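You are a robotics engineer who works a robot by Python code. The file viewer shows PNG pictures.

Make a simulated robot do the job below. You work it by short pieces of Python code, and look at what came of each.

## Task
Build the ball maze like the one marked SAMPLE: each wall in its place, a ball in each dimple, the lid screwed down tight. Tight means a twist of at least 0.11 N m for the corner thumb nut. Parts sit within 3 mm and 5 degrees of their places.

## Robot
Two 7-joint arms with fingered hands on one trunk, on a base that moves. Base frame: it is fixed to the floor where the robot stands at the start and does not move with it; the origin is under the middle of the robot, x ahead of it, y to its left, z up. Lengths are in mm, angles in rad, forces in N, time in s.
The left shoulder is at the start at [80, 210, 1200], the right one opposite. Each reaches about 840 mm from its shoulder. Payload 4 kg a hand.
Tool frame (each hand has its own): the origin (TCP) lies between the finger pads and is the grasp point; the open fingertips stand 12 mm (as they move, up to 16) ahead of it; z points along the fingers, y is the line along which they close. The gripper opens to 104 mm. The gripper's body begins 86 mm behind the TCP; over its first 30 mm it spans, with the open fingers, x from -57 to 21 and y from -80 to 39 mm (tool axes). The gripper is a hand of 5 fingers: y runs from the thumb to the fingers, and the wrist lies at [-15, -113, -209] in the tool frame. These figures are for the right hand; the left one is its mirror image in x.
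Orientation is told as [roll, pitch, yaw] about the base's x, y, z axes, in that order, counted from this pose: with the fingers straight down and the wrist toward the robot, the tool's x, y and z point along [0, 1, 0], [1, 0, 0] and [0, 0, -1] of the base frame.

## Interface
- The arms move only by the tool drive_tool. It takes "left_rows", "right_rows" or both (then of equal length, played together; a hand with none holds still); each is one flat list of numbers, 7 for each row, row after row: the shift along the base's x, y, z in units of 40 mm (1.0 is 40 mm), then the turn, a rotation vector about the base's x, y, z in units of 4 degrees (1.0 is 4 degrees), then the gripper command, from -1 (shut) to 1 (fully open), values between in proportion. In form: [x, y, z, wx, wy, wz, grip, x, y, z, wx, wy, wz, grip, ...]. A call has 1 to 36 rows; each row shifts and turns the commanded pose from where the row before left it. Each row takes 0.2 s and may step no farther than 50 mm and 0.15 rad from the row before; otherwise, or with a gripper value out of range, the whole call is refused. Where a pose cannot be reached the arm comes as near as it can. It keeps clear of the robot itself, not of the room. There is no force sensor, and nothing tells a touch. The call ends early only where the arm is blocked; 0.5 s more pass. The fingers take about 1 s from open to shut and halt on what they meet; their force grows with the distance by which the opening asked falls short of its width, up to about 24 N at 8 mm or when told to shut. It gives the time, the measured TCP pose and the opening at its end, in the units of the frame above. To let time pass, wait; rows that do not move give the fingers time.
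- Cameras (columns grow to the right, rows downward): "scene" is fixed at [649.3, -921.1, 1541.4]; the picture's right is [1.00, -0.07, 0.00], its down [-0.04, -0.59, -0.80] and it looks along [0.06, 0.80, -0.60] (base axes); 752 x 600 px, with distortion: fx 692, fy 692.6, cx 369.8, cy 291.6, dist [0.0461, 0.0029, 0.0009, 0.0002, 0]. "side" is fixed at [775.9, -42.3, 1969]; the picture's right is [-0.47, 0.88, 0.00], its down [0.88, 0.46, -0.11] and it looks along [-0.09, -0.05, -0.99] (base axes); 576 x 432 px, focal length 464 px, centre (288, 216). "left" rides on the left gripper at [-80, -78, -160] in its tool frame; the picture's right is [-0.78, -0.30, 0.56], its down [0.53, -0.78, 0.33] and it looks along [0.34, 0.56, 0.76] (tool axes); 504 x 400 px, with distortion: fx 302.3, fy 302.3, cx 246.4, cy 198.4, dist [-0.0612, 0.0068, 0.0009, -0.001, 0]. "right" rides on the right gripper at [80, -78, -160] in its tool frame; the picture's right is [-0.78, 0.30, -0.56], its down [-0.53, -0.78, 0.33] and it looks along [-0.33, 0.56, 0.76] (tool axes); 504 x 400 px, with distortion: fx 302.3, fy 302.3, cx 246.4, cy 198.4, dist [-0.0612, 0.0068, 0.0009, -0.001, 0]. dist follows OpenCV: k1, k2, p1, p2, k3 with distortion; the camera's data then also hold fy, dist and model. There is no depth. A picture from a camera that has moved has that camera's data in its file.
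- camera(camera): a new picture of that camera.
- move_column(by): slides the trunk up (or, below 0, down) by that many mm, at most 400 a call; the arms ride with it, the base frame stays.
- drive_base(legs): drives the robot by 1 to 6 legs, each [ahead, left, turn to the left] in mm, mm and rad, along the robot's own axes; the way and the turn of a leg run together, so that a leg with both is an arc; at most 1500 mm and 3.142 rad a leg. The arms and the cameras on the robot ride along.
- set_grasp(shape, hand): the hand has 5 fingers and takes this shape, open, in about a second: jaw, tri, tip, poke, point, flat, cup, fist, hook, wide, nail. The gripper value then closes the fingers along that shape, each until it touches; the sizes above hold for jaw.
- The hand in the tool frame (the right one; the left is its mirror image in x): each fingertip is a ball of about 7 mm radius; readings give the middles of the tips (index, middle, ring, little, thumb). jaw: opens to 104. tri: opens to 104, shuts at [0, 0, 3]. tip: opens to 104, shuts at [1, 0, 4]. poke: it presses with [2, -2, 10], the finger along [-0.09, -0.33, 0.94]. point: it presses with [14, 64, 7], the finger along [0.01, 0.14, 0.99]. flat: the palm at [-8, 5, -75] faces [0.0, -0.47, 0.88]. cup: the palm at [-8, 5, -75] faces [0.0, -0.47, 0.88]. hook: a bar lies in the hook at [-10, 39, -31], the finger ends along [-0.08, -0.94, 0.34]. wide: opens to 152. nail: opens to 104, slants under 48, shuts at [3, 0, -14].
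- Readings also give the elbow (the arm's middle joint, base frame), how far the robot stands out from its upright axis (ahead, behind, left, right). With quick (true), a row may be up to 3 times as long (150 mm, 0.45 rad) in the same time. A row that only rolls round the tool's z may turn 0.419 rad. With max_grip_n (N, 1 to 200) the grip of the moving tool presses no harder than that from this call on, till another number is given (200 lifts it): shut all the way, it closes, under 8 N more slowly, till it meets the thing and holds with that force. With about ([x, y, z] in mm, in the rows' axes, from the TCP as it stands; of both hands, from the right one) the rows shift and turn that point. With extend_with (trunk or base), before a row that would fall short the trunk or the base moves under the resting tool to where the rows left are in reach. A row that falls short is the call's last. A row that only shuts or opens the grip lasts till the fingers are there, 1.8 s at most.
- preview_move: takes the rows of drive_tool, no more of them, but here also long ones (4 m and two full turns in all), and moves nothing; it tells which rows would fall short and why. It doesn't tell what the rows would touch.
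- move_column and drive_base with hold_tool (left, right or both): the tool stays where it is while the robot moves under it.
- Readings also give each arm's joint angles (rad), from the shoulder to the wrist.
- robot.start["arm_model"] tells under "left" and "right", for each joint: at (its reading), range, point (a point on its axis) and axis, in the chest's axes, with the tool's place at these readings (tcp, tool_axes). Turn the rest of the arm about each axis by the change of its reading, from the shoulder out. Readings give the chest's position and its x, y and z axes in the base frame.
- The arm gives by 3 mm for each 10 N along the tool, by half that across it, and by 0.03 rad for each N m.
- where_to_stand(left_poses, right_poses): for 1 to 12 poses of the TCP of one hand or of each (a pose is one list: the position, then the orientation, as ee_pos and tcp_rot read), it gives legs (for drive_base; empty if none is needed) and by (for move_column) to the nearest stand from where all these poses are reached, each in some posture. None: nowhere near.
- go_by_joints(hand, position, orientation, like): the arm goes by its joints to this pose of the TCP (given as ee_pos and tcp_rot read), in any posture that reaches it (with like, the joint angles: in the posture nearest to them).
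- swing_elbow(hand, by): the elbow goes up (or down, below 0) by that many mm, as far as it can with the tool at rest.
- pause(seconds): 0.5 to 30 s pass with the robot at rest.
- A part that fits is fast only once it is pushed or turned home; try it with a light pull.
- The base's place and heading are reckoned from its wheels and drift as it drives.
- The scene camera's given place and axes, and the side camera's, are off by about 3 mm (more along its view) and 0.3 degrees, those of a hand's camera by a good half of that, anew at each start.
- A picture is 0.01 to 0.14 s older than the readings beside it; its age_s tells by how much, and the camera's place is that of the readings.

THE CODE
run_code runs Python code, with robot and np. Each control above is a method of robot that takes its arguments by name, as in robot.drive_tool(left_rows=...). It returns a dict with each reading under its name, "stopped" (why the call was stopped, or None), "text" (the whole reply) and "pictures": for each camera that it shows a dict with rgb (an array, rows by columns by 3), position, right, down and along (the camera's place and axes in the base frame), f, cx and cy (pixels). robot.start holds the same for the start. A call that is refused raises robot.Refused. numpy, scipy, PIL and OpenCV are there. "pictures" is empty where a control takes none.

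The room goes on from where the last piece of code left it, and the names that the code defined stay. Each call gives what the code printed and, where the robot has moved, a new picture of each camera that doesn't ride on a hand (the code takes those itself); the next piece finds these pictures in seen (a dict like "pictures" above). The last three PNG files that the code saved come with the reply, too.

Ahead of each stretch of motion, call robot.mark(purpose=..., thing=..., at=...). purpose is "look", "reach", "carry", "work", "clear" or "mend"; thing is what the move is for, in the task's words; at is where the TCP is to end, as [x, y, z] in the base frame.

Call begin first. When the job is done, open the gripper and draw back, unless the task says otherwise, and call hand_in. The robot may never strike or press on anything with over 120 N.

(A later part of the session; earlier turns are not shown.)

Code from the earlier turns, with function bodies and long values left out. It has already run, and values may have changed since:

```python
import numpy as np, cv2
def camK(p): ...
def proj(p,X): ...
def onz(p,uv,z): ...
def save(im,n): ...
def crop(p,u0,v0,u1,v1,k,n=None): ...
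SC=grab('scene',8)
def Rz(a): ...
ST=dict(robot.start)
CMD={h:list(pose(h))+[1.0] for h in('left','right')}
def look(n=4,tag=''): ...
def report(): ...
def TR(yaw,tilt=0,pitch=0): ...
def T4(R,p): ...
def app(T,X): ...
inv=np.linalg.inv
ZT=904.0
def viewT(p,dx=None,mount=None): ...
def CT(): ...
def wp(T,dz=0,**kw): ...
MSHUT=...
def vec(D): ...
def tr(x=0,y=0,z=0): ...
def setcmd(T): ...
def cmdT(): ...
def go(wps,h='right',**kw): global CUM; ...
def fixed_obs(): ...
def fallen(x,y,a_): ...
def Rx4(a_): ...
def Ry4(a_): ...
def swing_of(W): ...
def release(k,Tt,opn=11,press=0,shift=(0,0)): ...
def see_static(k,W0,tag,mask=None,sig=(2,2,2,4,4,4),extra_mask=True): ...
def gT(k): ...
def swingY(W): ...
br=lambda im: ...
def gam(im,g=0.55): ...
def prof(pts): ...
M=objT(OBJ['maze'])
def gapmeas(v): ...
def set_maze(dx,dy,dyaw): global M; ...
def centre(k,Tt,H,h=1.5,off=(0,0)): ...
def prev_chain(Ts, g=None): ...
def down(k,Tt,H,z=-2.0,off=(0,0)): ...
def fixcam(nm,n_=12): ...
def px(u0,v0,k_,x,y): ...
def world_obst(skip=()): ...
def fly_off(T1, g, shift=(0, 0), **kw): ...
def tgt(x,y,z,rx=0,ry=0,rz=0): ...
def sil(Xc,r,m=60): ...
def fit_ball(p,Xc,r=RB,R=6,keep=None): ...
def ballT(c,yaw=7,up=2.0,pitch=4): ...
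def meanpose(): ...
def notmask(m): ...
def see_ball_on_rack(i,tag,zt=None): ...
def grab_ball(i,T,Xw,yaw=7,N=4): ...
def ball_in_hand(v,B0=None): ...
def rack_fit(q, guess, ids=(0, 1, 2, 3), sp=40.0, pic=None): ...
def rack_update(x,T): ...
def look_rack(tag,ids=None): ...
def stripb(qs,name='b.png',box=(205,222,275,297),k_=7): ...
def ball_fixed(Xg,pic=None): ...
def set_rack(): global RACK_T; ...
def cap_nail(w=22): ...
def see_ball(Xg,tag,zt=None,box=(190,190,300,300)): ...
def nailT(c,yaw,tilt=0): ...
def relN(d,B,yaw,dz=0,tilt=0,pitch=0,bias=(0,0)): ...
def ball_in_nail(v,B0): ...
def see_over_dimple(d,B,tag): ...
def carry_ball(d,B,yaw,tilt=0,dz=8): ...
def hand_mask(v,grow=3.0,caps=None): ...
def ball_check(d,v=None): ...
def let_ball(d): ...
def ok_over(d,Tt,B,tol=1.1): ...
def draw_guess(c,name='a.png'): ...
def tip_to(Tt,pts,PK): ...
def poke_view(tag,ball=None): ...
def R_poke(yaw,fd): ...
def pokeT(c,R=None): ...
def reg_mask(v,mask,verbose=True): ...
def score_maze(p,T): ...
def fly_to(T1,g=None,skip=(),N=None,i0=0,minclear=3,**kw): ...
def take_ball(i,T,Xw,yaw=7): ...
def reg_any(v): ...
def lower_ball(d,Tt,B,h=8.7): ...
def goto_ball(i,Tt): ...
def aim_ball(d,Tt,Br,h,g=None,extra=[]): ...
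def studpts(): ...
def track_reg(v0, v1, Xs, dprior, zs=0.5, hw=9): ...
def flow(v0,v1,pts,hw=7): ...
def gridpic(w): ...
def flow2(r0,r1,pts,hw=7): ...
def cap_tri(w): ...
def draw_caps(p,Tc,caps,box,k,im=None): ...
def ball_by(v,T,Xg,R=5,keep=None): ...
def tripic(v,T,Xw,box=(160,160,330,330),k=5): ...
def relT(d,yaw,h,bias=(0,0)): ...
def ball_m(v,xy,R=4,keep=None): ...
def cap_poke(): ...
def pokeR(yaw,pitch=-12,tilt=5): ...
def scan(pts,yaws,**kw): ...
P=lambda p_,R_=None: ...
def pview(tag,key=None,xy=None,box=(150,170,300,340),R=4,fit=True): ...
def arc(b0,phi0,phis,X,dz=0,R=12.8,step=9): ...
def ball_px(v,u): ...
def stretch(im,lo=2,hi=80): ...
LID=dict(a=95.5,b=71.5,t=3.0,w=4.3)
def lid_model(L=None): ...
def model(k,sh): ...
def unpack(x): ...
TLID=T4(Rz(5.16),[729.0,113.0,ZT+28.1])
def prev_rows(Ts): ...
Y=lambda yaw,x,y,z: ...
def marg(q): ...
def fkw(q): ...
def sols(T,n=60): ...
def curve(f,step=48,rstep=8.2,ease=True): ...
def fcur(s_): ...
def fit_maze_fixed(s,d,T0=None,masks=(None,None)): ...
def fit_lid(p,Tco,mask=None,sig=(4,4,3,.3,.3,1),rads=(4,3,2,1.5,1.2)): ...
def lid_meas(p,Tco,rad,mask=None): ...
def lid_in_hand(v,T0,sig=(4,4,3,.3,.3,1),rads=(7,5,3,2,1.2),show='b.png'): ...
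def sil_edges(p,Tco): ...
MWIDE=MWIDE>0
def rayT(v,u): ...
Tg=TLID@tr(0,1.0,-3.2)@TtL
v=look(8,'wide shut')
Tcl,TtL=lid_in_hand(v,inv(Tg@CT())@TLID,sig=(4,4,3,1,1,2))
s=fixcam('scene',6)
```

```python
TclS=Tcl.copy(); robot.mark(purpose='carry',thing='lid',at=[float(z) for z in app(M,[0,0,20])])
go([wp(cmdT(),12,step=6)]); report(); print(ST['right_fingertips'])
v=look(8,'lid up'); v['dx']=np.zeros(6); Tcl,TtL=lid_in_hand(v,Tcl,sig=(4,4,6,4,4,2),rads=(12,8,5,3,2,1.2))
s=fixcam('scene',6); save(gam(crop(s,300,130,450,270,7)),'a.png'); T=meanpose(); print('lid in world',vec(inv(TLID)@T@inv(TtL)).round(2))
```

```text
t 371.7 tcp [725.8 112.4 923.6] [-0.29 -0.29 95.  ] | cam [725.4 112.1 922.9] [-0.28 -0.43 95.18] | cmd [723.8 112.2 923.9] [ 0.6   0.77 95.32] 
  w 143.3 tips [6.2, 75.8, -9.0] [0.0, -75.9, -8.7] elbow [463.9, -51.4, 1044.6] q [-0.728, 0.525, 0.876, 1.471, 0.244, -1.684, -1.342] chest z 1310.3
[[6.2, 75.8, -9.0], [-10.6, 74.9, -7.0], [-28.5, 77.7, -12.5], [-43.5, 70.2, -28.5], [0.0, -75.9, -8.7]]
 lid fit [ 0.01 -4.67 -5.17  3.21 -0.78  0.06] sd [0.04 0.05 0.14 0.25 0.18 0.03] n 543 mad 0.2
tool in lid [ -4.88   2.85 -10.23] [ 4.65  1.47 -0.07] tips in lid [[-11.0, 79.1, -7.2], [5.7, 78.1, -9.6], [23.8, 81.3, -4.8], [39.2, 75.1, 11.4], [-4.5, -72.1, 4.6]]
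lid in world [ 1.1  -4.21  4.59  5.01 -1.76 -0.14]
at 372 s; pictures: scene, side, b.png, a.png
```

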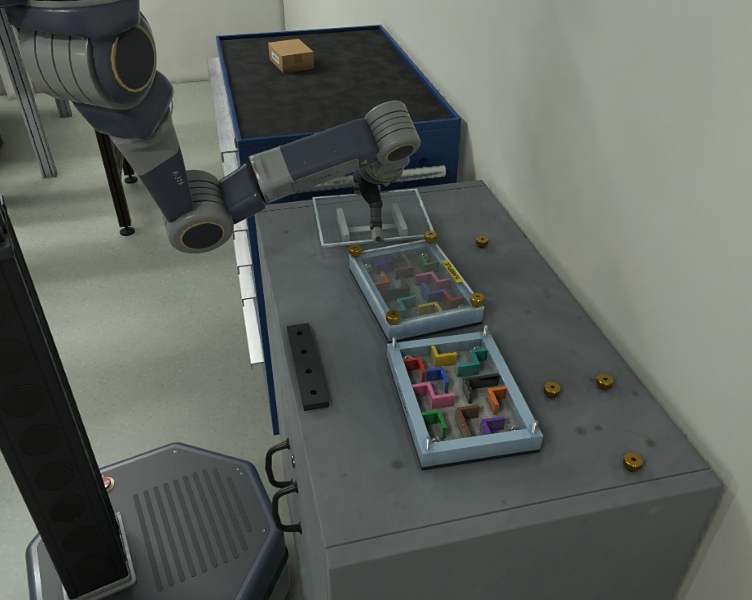

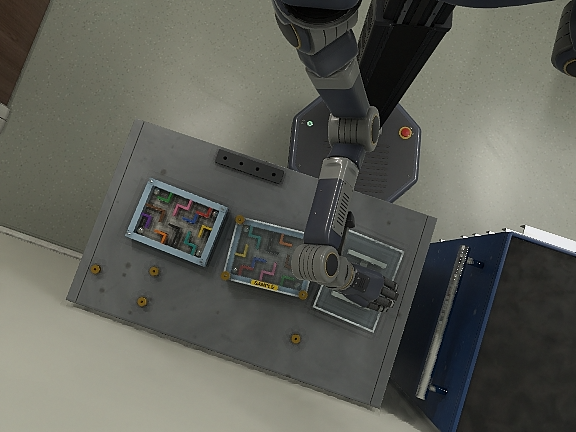

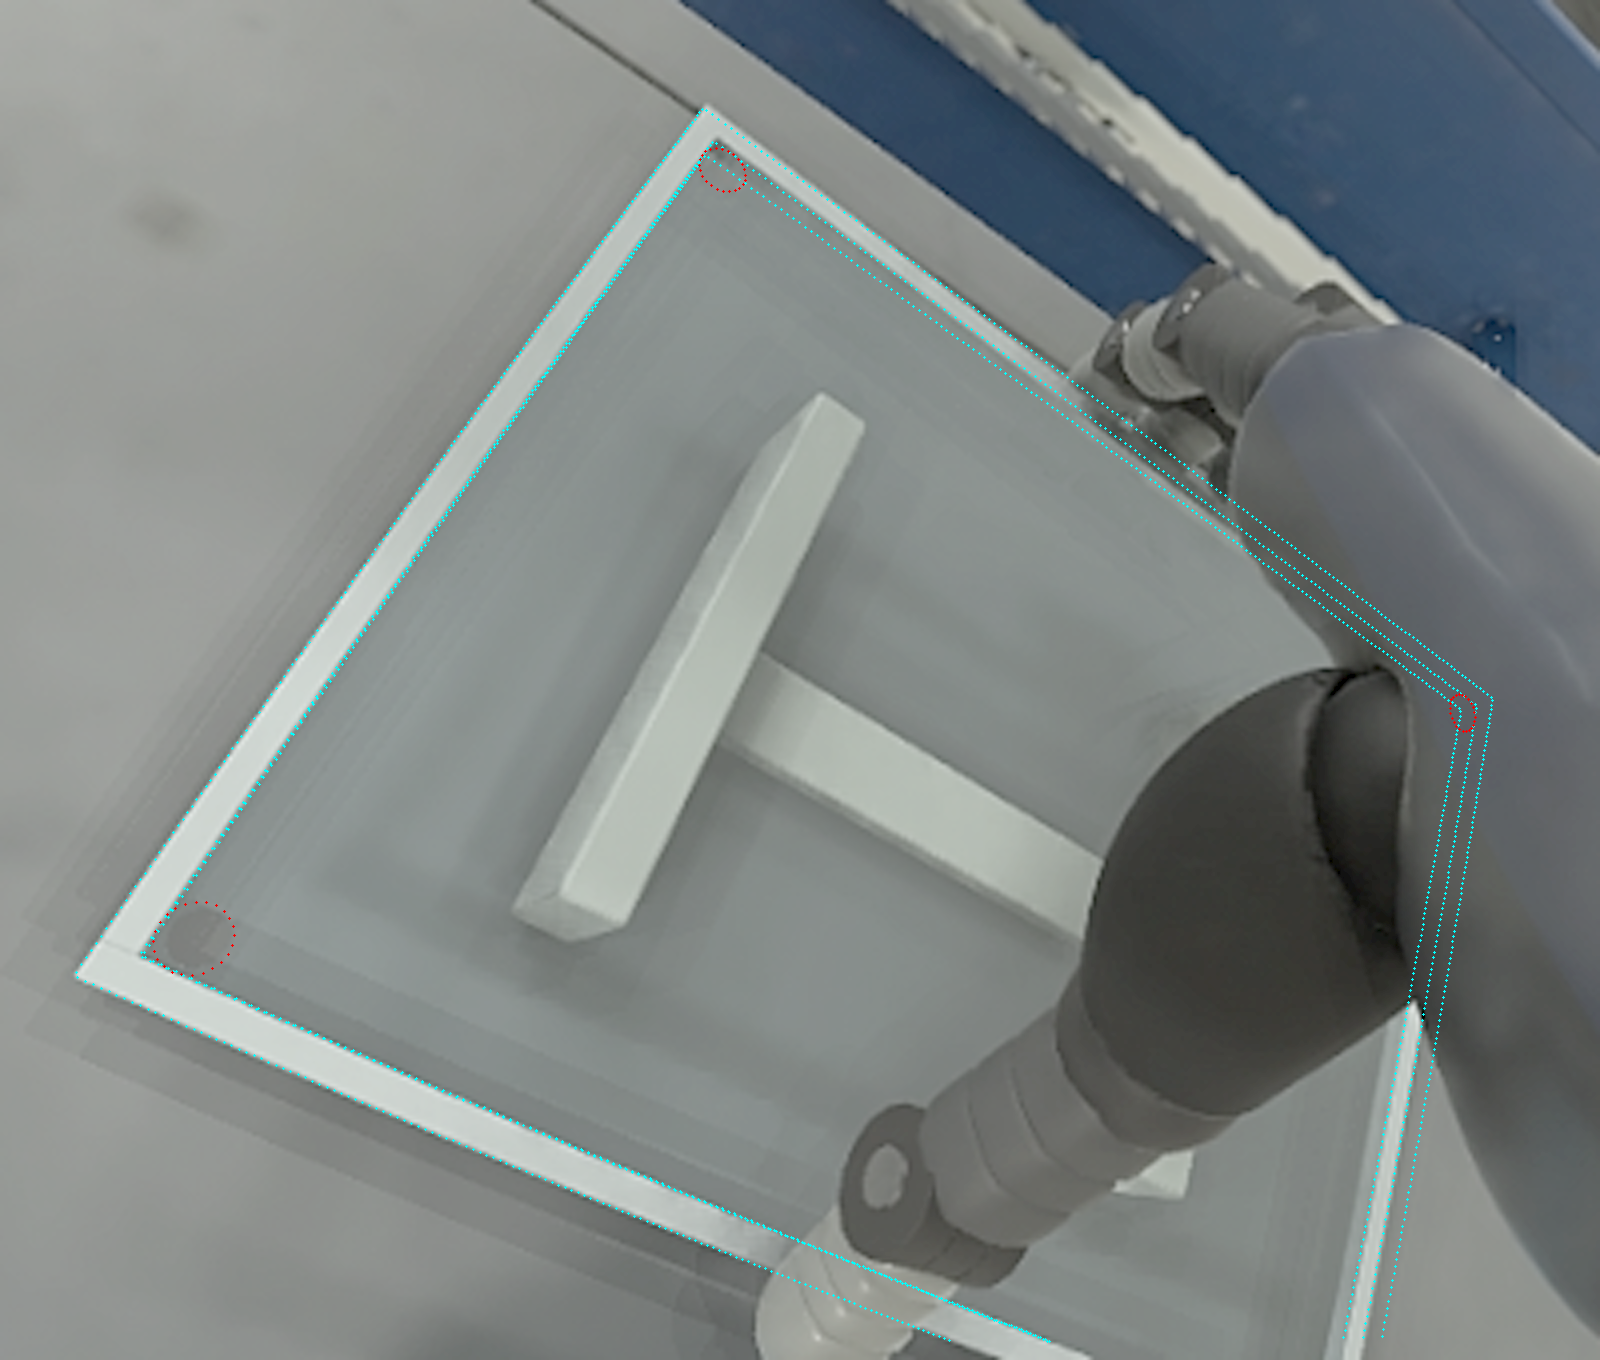

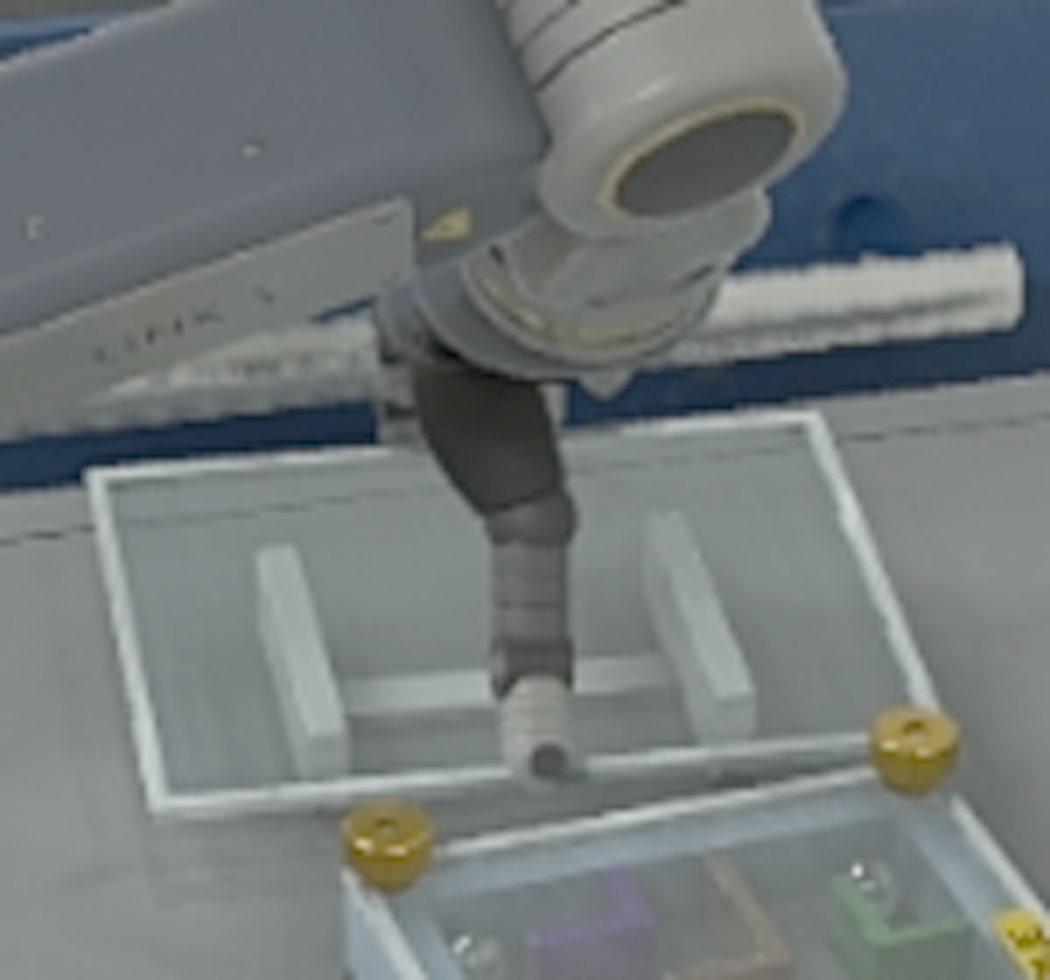

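```python
robot.mark(purpose='mend',thing='lid',at=[float(z) for z in cmdT()[:3,3]])
go([wp(cmdT(),-5,g=0.93),wp(cmdT(),-7,g=1.0),dict(g=1.0)]); report(); print(ST['right_fingertips'])
v=look(8,'lid down'); v['dx']=np.zeros(6); Tcl,TtL=lid_in_hand(v,inv(viewT(v))@TLID@tr(0,-3,0),sig=(4,4,3,1,1,2),rads=(12,8,5,3,2,1.2))
s=fixcam('scene',6); save(gam(crop(s,300,130,450,270,7)),'a.png'); T=meanpose(); print('lid in world',vec(inv(TLID)@T@inv(TtL)).round(2))
print(ST['left_ee_pos'],ST['left_tcp_rot'],ST['left_joint angles'],ST['left_elbow'],ST['left_shape'],ST['left_grip_width'],CMD['left'])
```

```text
t 372.7 tcp [724.2 111.3 913.9] [-0.34 -0.29 95.17] | cam [725.4 111.1 916.1] [-0.19 -0.29 95.13] | cmd [723.8 112.2 916.9] [ 0.6   0.77 95.32] 
  w 151.6 tips [6.0, 82.3, -14.0] [0.3, -84.9, -15.7] elbow [465.4, -56.5, 1041.5] q [-0.73, 0.513, 0.878, 1.457, 0.251, -1.665, -1.349] chest z 1310.3
[[6.0, 82.3, -14.0], [-11.3, 83.0, -13.4], [-27.5, 84.3, -17.5], [-45.8, 75.8, -35.0], [0.3, -84.9, -15.7]]
 lid fit [ 0.82 -2.    1.21 -2.54  0.31  0.29] sd [0.03 0.08 0.21 0.26 0.18 0.04] n 425 mad 0.17
tool in lid [ -4.51   4.07 -13.74] [-2.84 -0.5   0.32] tips in lid [[-10.2, 85.6, 4.3], [7.1, 86.2, 3.9], [23.3, 87.2, 8.2], [41.4, 77.8, 25.4], [-5.4, -81.5, -2.3]]
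lid in world [ 0.23 -4.85  0.14 -2.55  0.24  0.3 ]
[518.2, 417.8, 1280.5] [0.0, 0.002, 0.381] [1.388, 1.632, -0.806, 1.986, 1.567, -1.716, 0.595] [184.6, 496.1, 1316.3] jaw 103.8 [array([ 587.3,   69.6, 1207.2]), array([[-0.001006  ,  0.999995  , -0.00299799],
       [ 0.99999749,  0.001     , -0.002003  ],
       [-0.00199999, -0.003     , -0.9999935 ]]), 1.0]
at 373 s; pictures: scene, side, b.png, a.png
```

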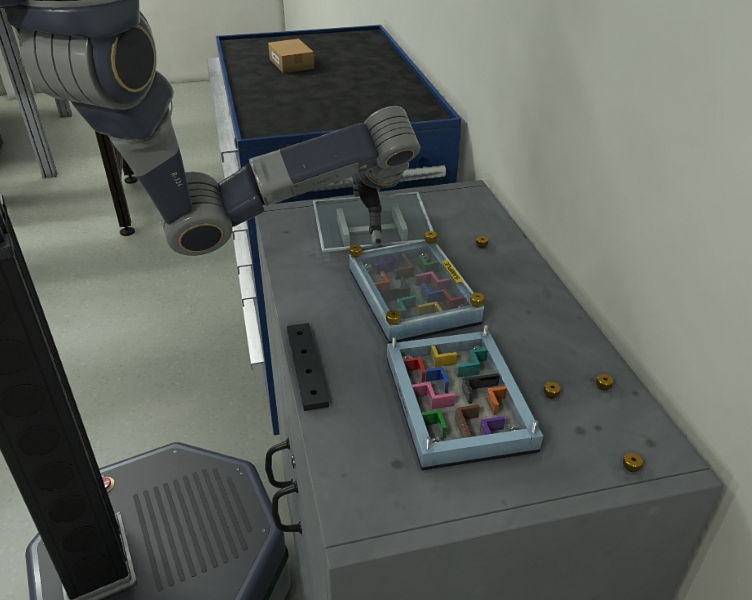

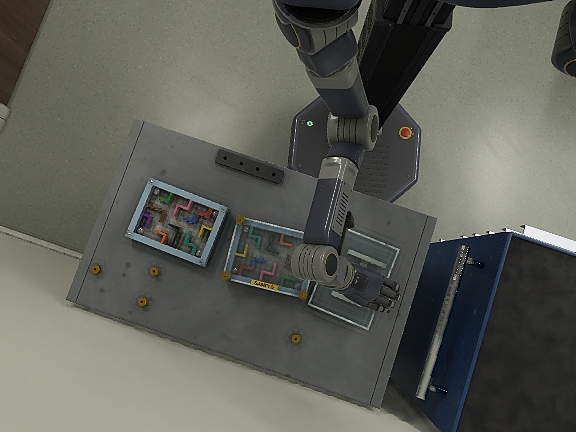

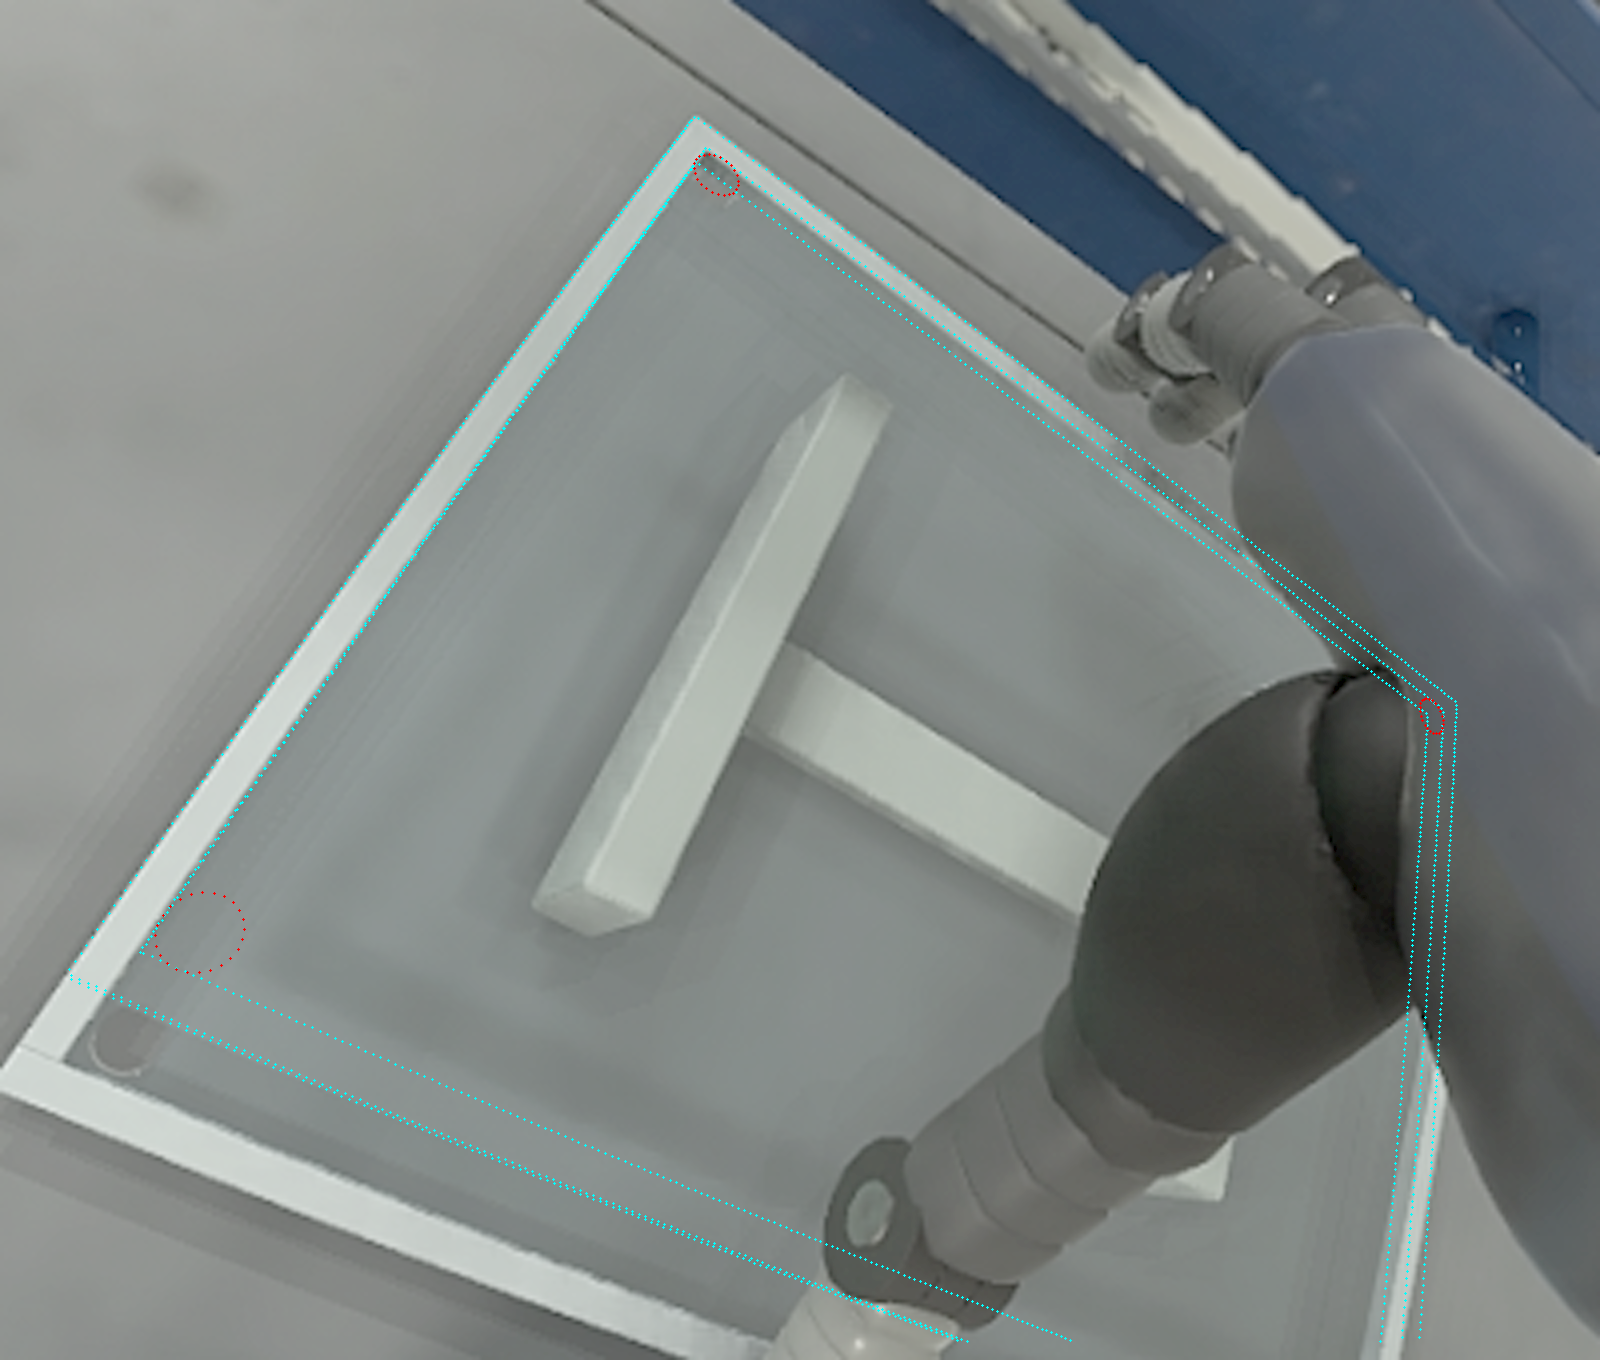

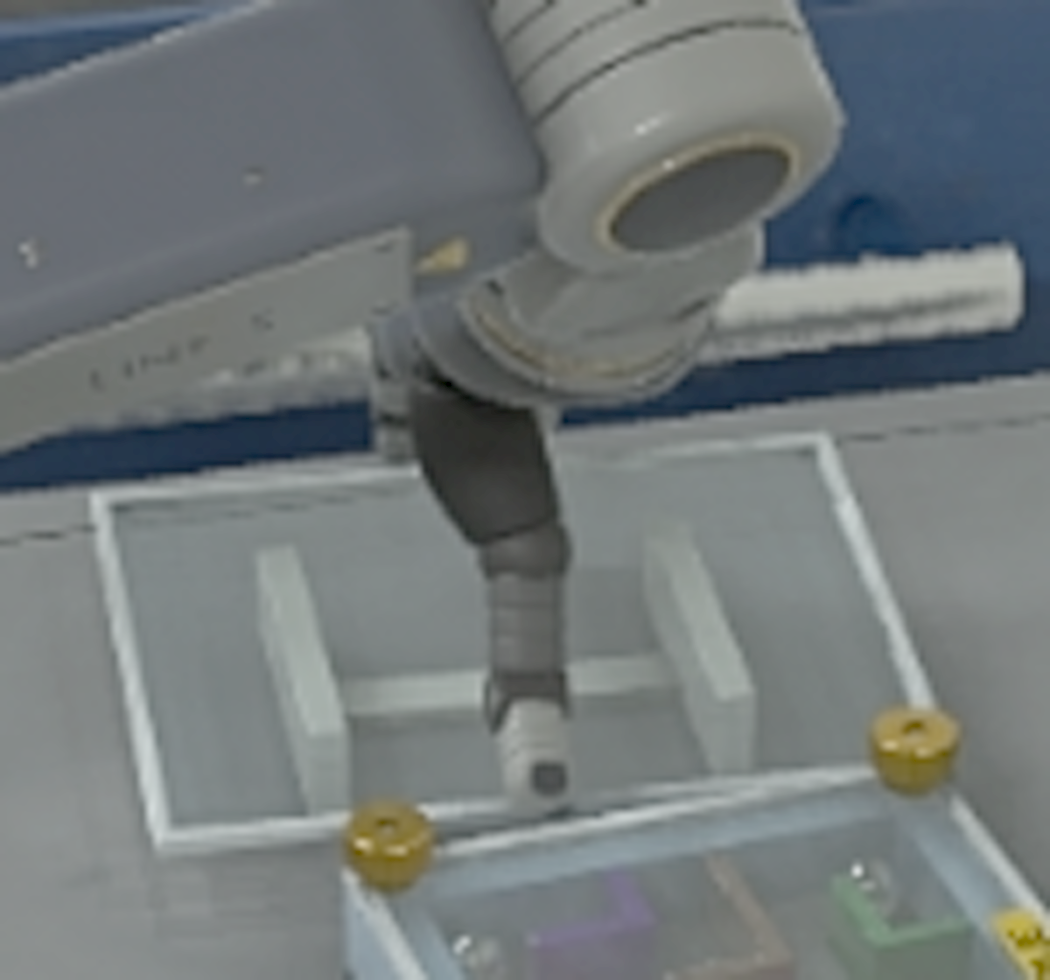

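```python
s=fixcam('scene'); d=fixcam('side'); v=look()
c=proj(s,[729,100,928]); print(c)
u0,v0=int(c[0])-90,int(c[1])-60
im1=crop(s,u0,v0,u0+180,v0+150,6); save(im1,'a.png')
c=proj(d,[729,80,928]); print(c)
u0,v0=int(c[0])-90,int(c[1])-80
save(crop(d,u0,v0,u0+180,v0+160,6),'b.png')
save(crop(v,0,0,504,400,2),'c.png')
```

```text
[371.76453164 219.95987678]
[346.1091457  272.29521459]
at 373 s; pictures: a.png, b.png, c.png
```

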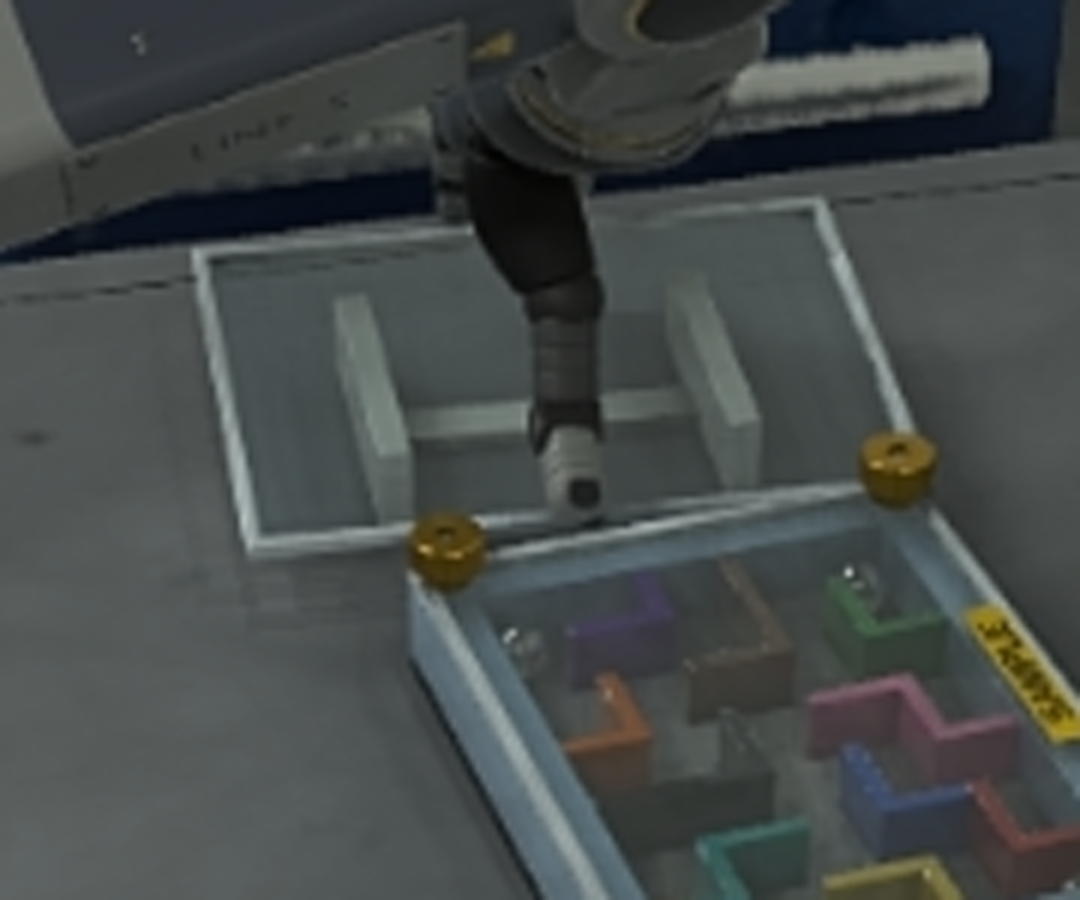

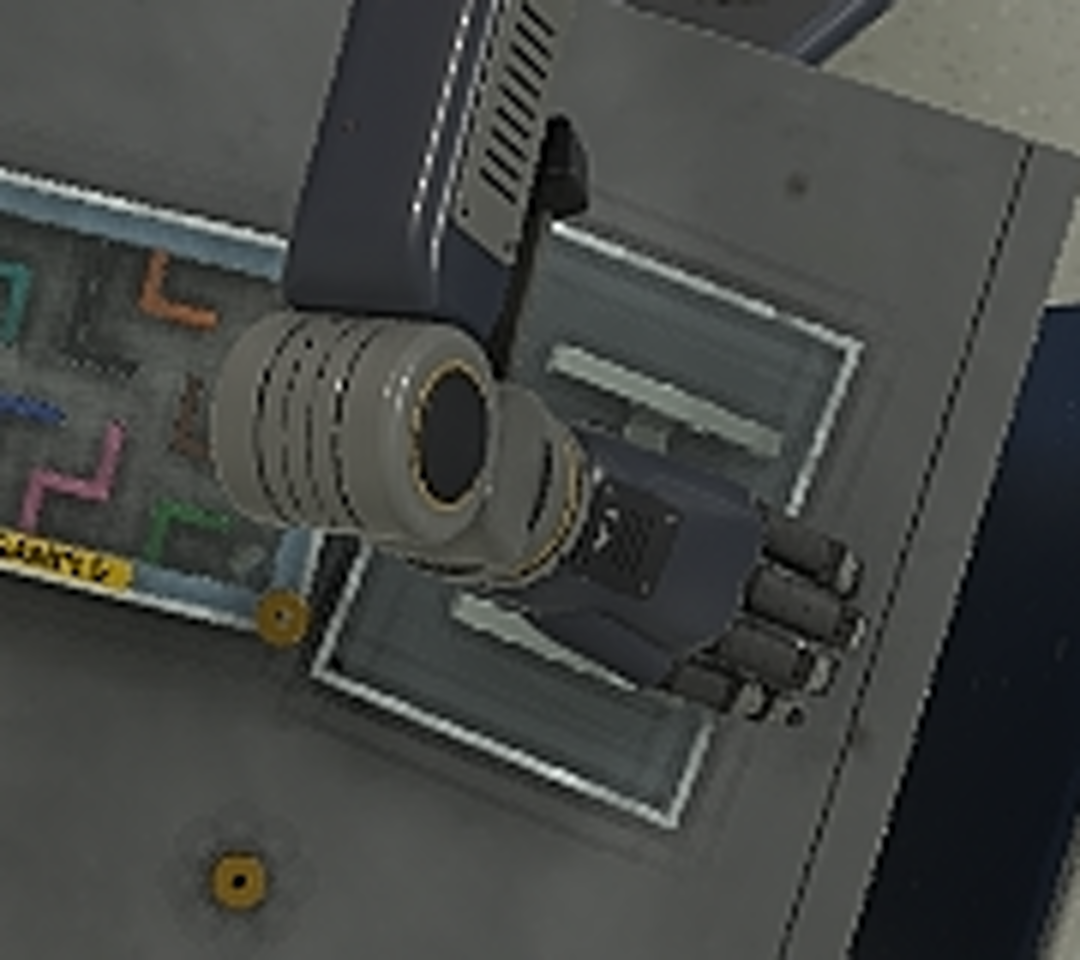

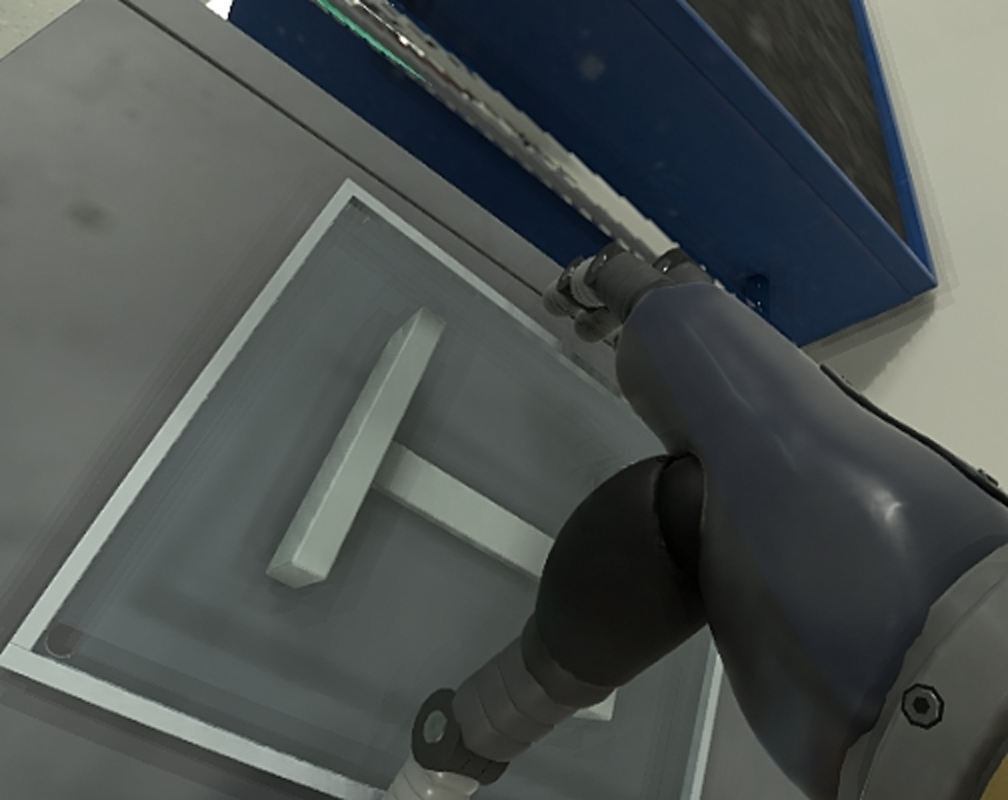

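```python
T=cmdT(); 
robot.mark(purpose='mend',thing='lid',at=[float(x) for x in T[:3,3]+[0,0,70]])
go([wp(T,18,step=3.0),wp(T,30,step=12),wp(T,70,step=20)])
report()
s=fixcam('scene'); d=fixcam('side'); v=look()
c=proj(s,[729,100,928]); u0,v0=int(c[0])-90,int(c[1])-60
save(crop(s,u0,v0,u0+180,v0+150,6),'a.png')
c=proj(d,[729,80,928]); u0,v0=int(c[0])-90,int(c[1])-80
save(crop(d,u0,v0,u0+180,v0+160,6),'b.png')
save(crop(v,0,0,504,400,2),'c.png')
```

```text
t 375.0 tcp [725.1 112.1 986. ] [-0.34 -0.4  95.23] | cam [724.4 111.1 985.8] [-0.36 -0.55 95.25] | cmd [723.8 112.2 986.9] [ 0.6   0.77 95.32] 
  w 151.7 tips [6.0, 82.3, -14.0] [0.3, -84.2, -15.0] elbow [480.9, -31.2, 1059.9] q [-0.71, 0.632, 0.848, 1.58, 0.185, -1.859, -1.285] chest z 1310.0
at 375 s; pictures: scene, side, a.png, b.png, c.png
```

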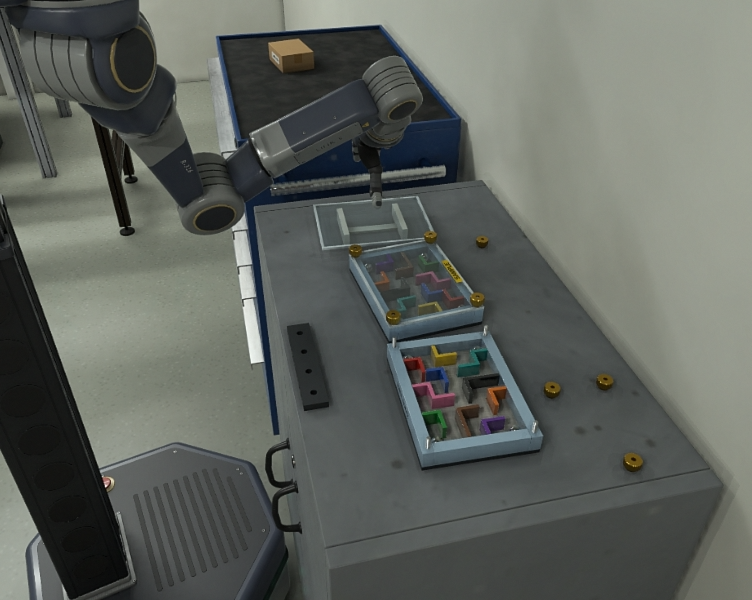

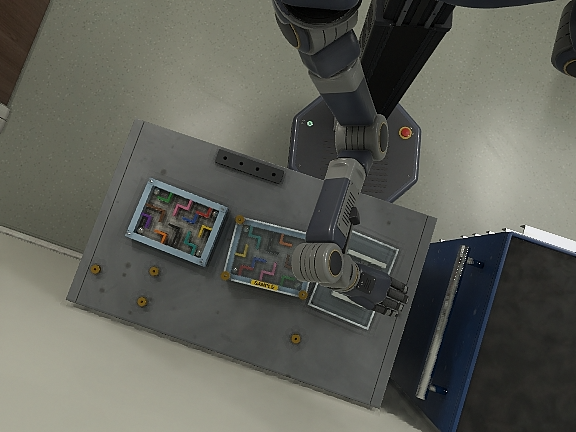

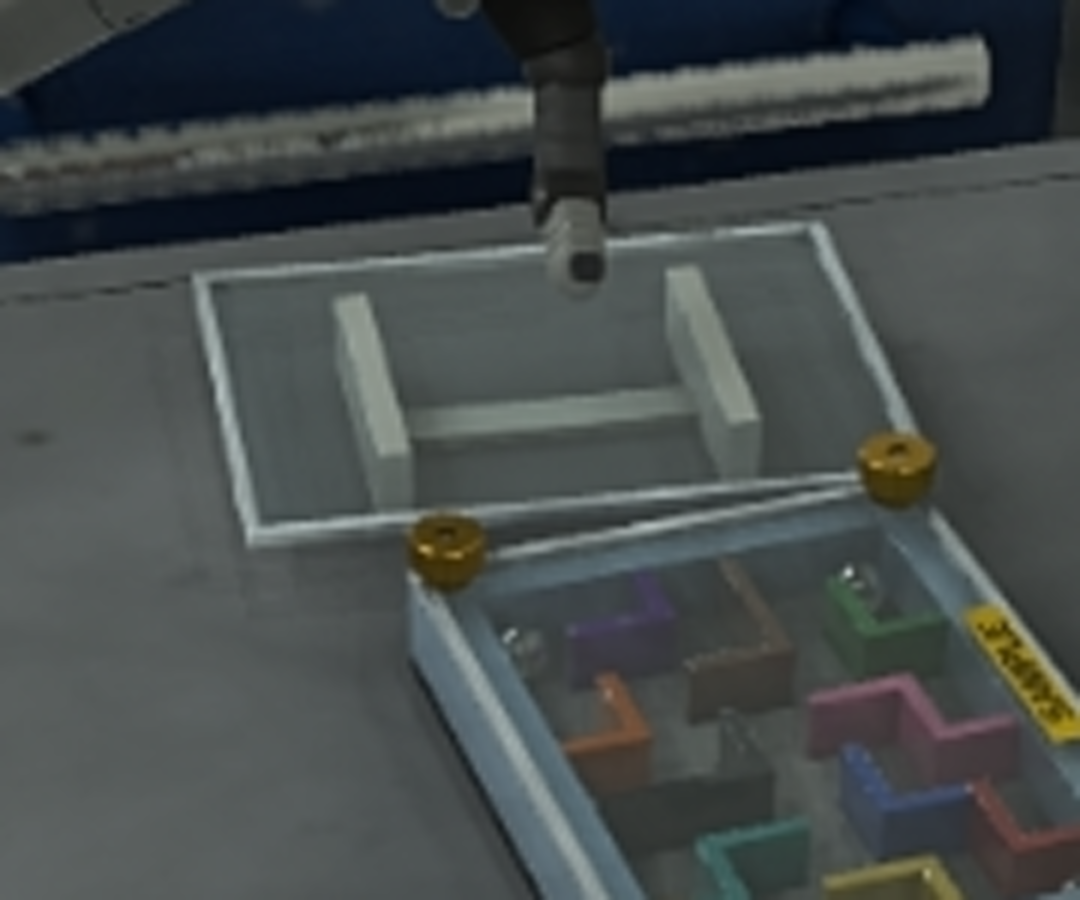

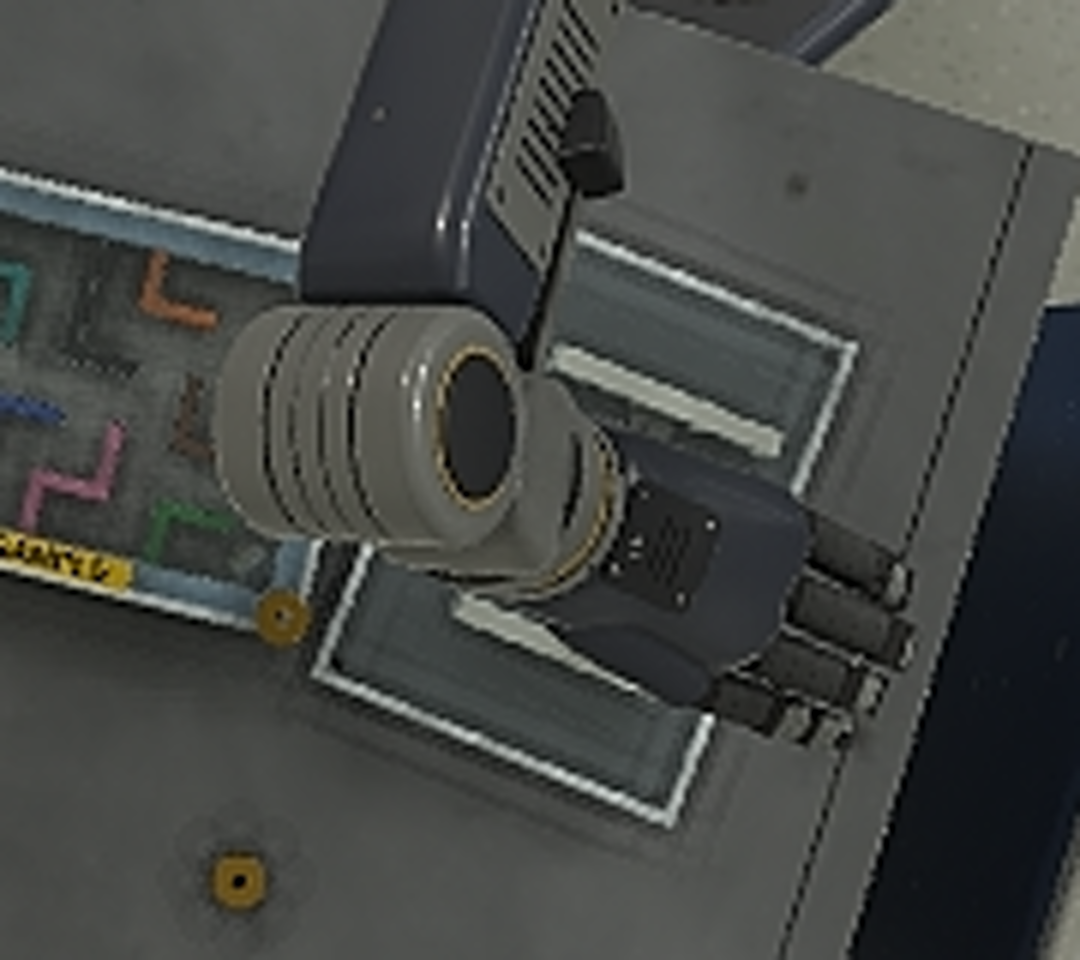

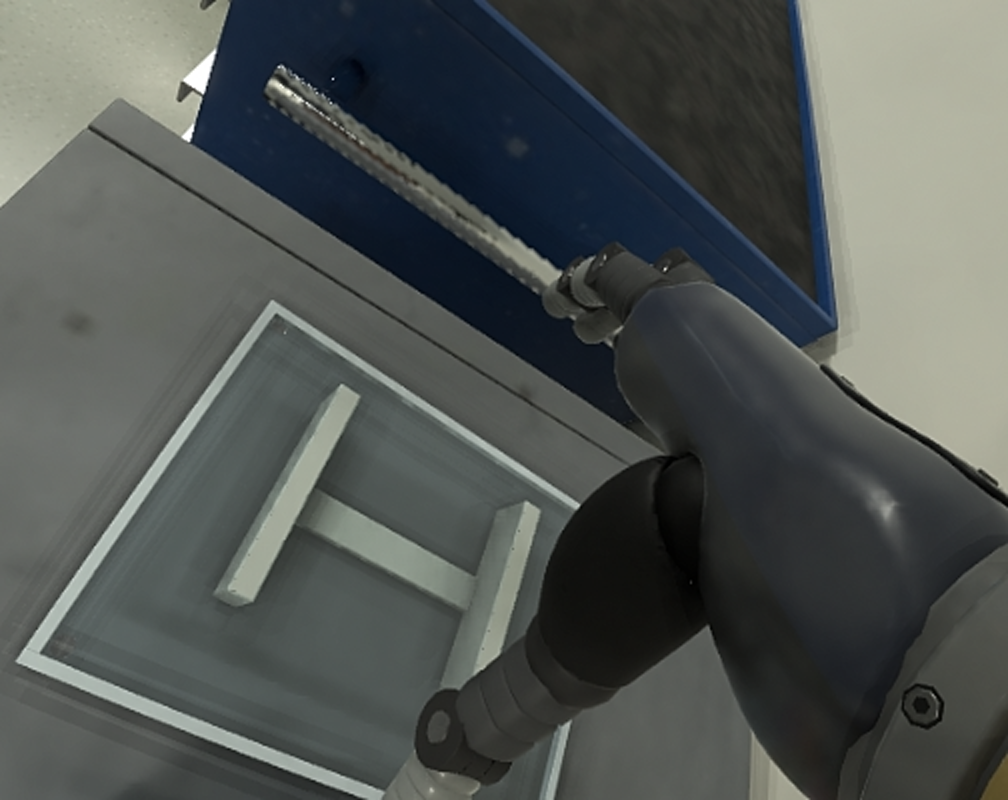

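```python
print(TLID.round(2), LID, ZT)
for uv in [(195,273),(820,222),(250,545)]:
    print(onz(s,np.array([281+uv[0]/6-.5,159+uv[1]/6-.5]),ZT+28).round(1))
for uv in [(856,345),(672,826),(313,676)]:
    print(onz(d,np.array([256+uv[0]/6-.5,192+uv[1]/6-.5]),ZT+28).round(1))
print(app(TLID,np.array([[sx*95.5,sy*71.5,0] for sx in(-1,1) for sy in(-1,1)])).round(1))
```

```text
[[  1.    -0.09   0.   729.  ]
 [  0.09   1.     0.   113.  ]
 [  0.     0.     1.   928.74]
 [  0.     0.     0.     1.  ]] {'a': 95.5, 'b': 71.5, 't': 4.0, 'w': 4.2} 900.6357445112055
[629.1 162.3 928.6]
[818.1 177.5 928.6]
[641.7  14.4 928.6]
[628.9 160.  928.6]
[818.2 177.5 928.6]
[830.8  36.  928.6]
[[640.3  33.2 928.7]
 [627.5 175.6 928.7]
 [830.5  50.4 928.7]
 [817.7 192.8 928.7]]
at 375 s; pictures: none, as the robot has not moved
```

```python
TL0=T4(Rz(5.2),[730.0,97.5,ZT+28.1])
res=[]
for q in (s,d):
    q2=dict(q,dx=np.zeros(6)); q2.pop('gs',None)
    Tc=fit_lid(q2,inv(viewT(q2))@TL0,None,(4,4,.05,.02,.02,1),rads=(2,1.5,1.2,1.0)); Tw=viewT(q2)@Tc; print(vec(Tw).round(2)); res.append(Tw)
Th=meanpose(); Tcv=inv(Th@CT())@TL0
Tcl,TtL=lid_in_hand(v,Tcv,sig=(4,4,3,.5,.5,1),rads=(5,3,2,1.2))
print('hand-based',vec(Th@CT()@Tcl).round(2))
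a=crop(SC,300,190,510,350,5); b=crop(s,300,190,510,350,5)
save(np.vstack([a,b]),'a.png')
```

```text
lid fit [-0.4   0.89  0.    0.    0.   -0.24] sd [0.14 0.22 0.05 0.02 0.02 0.16] n 219 mad 0.13
[729.52  98.35 928.74   0.     0.     4.96]
 lid fit [-0.1   0.73  0.   -0.   -0.   -0.22] sd [0.14 0.17 0.05 0.02 0.02 0.12] n 202 mad 0.12
[729.83  98.22 928.74  -0.    -0.     4.98]
 lid fit [ 0.7  -0.82  0.49  0.24 -0.12 -0.11] sd [0.03 0.04 0.14 0.16 0.11 0.03] n 546 mad 0.17
tool in lid [-4.57 15.57 56.59] [-0.23 -0.23 -0.15] tips in lid [[-10.8, 97.8, 70.9], [6.5, 98.5, 70.4], [22.6, 99.9, 74.5], [39.9, 91.9, 93.7], [-4.7, -68.7, 71.3]]
hand-based [730.77  96.75 929.23   0.25  -0.11   5.09]
at 375 s; pictures: b.png, a.png
```

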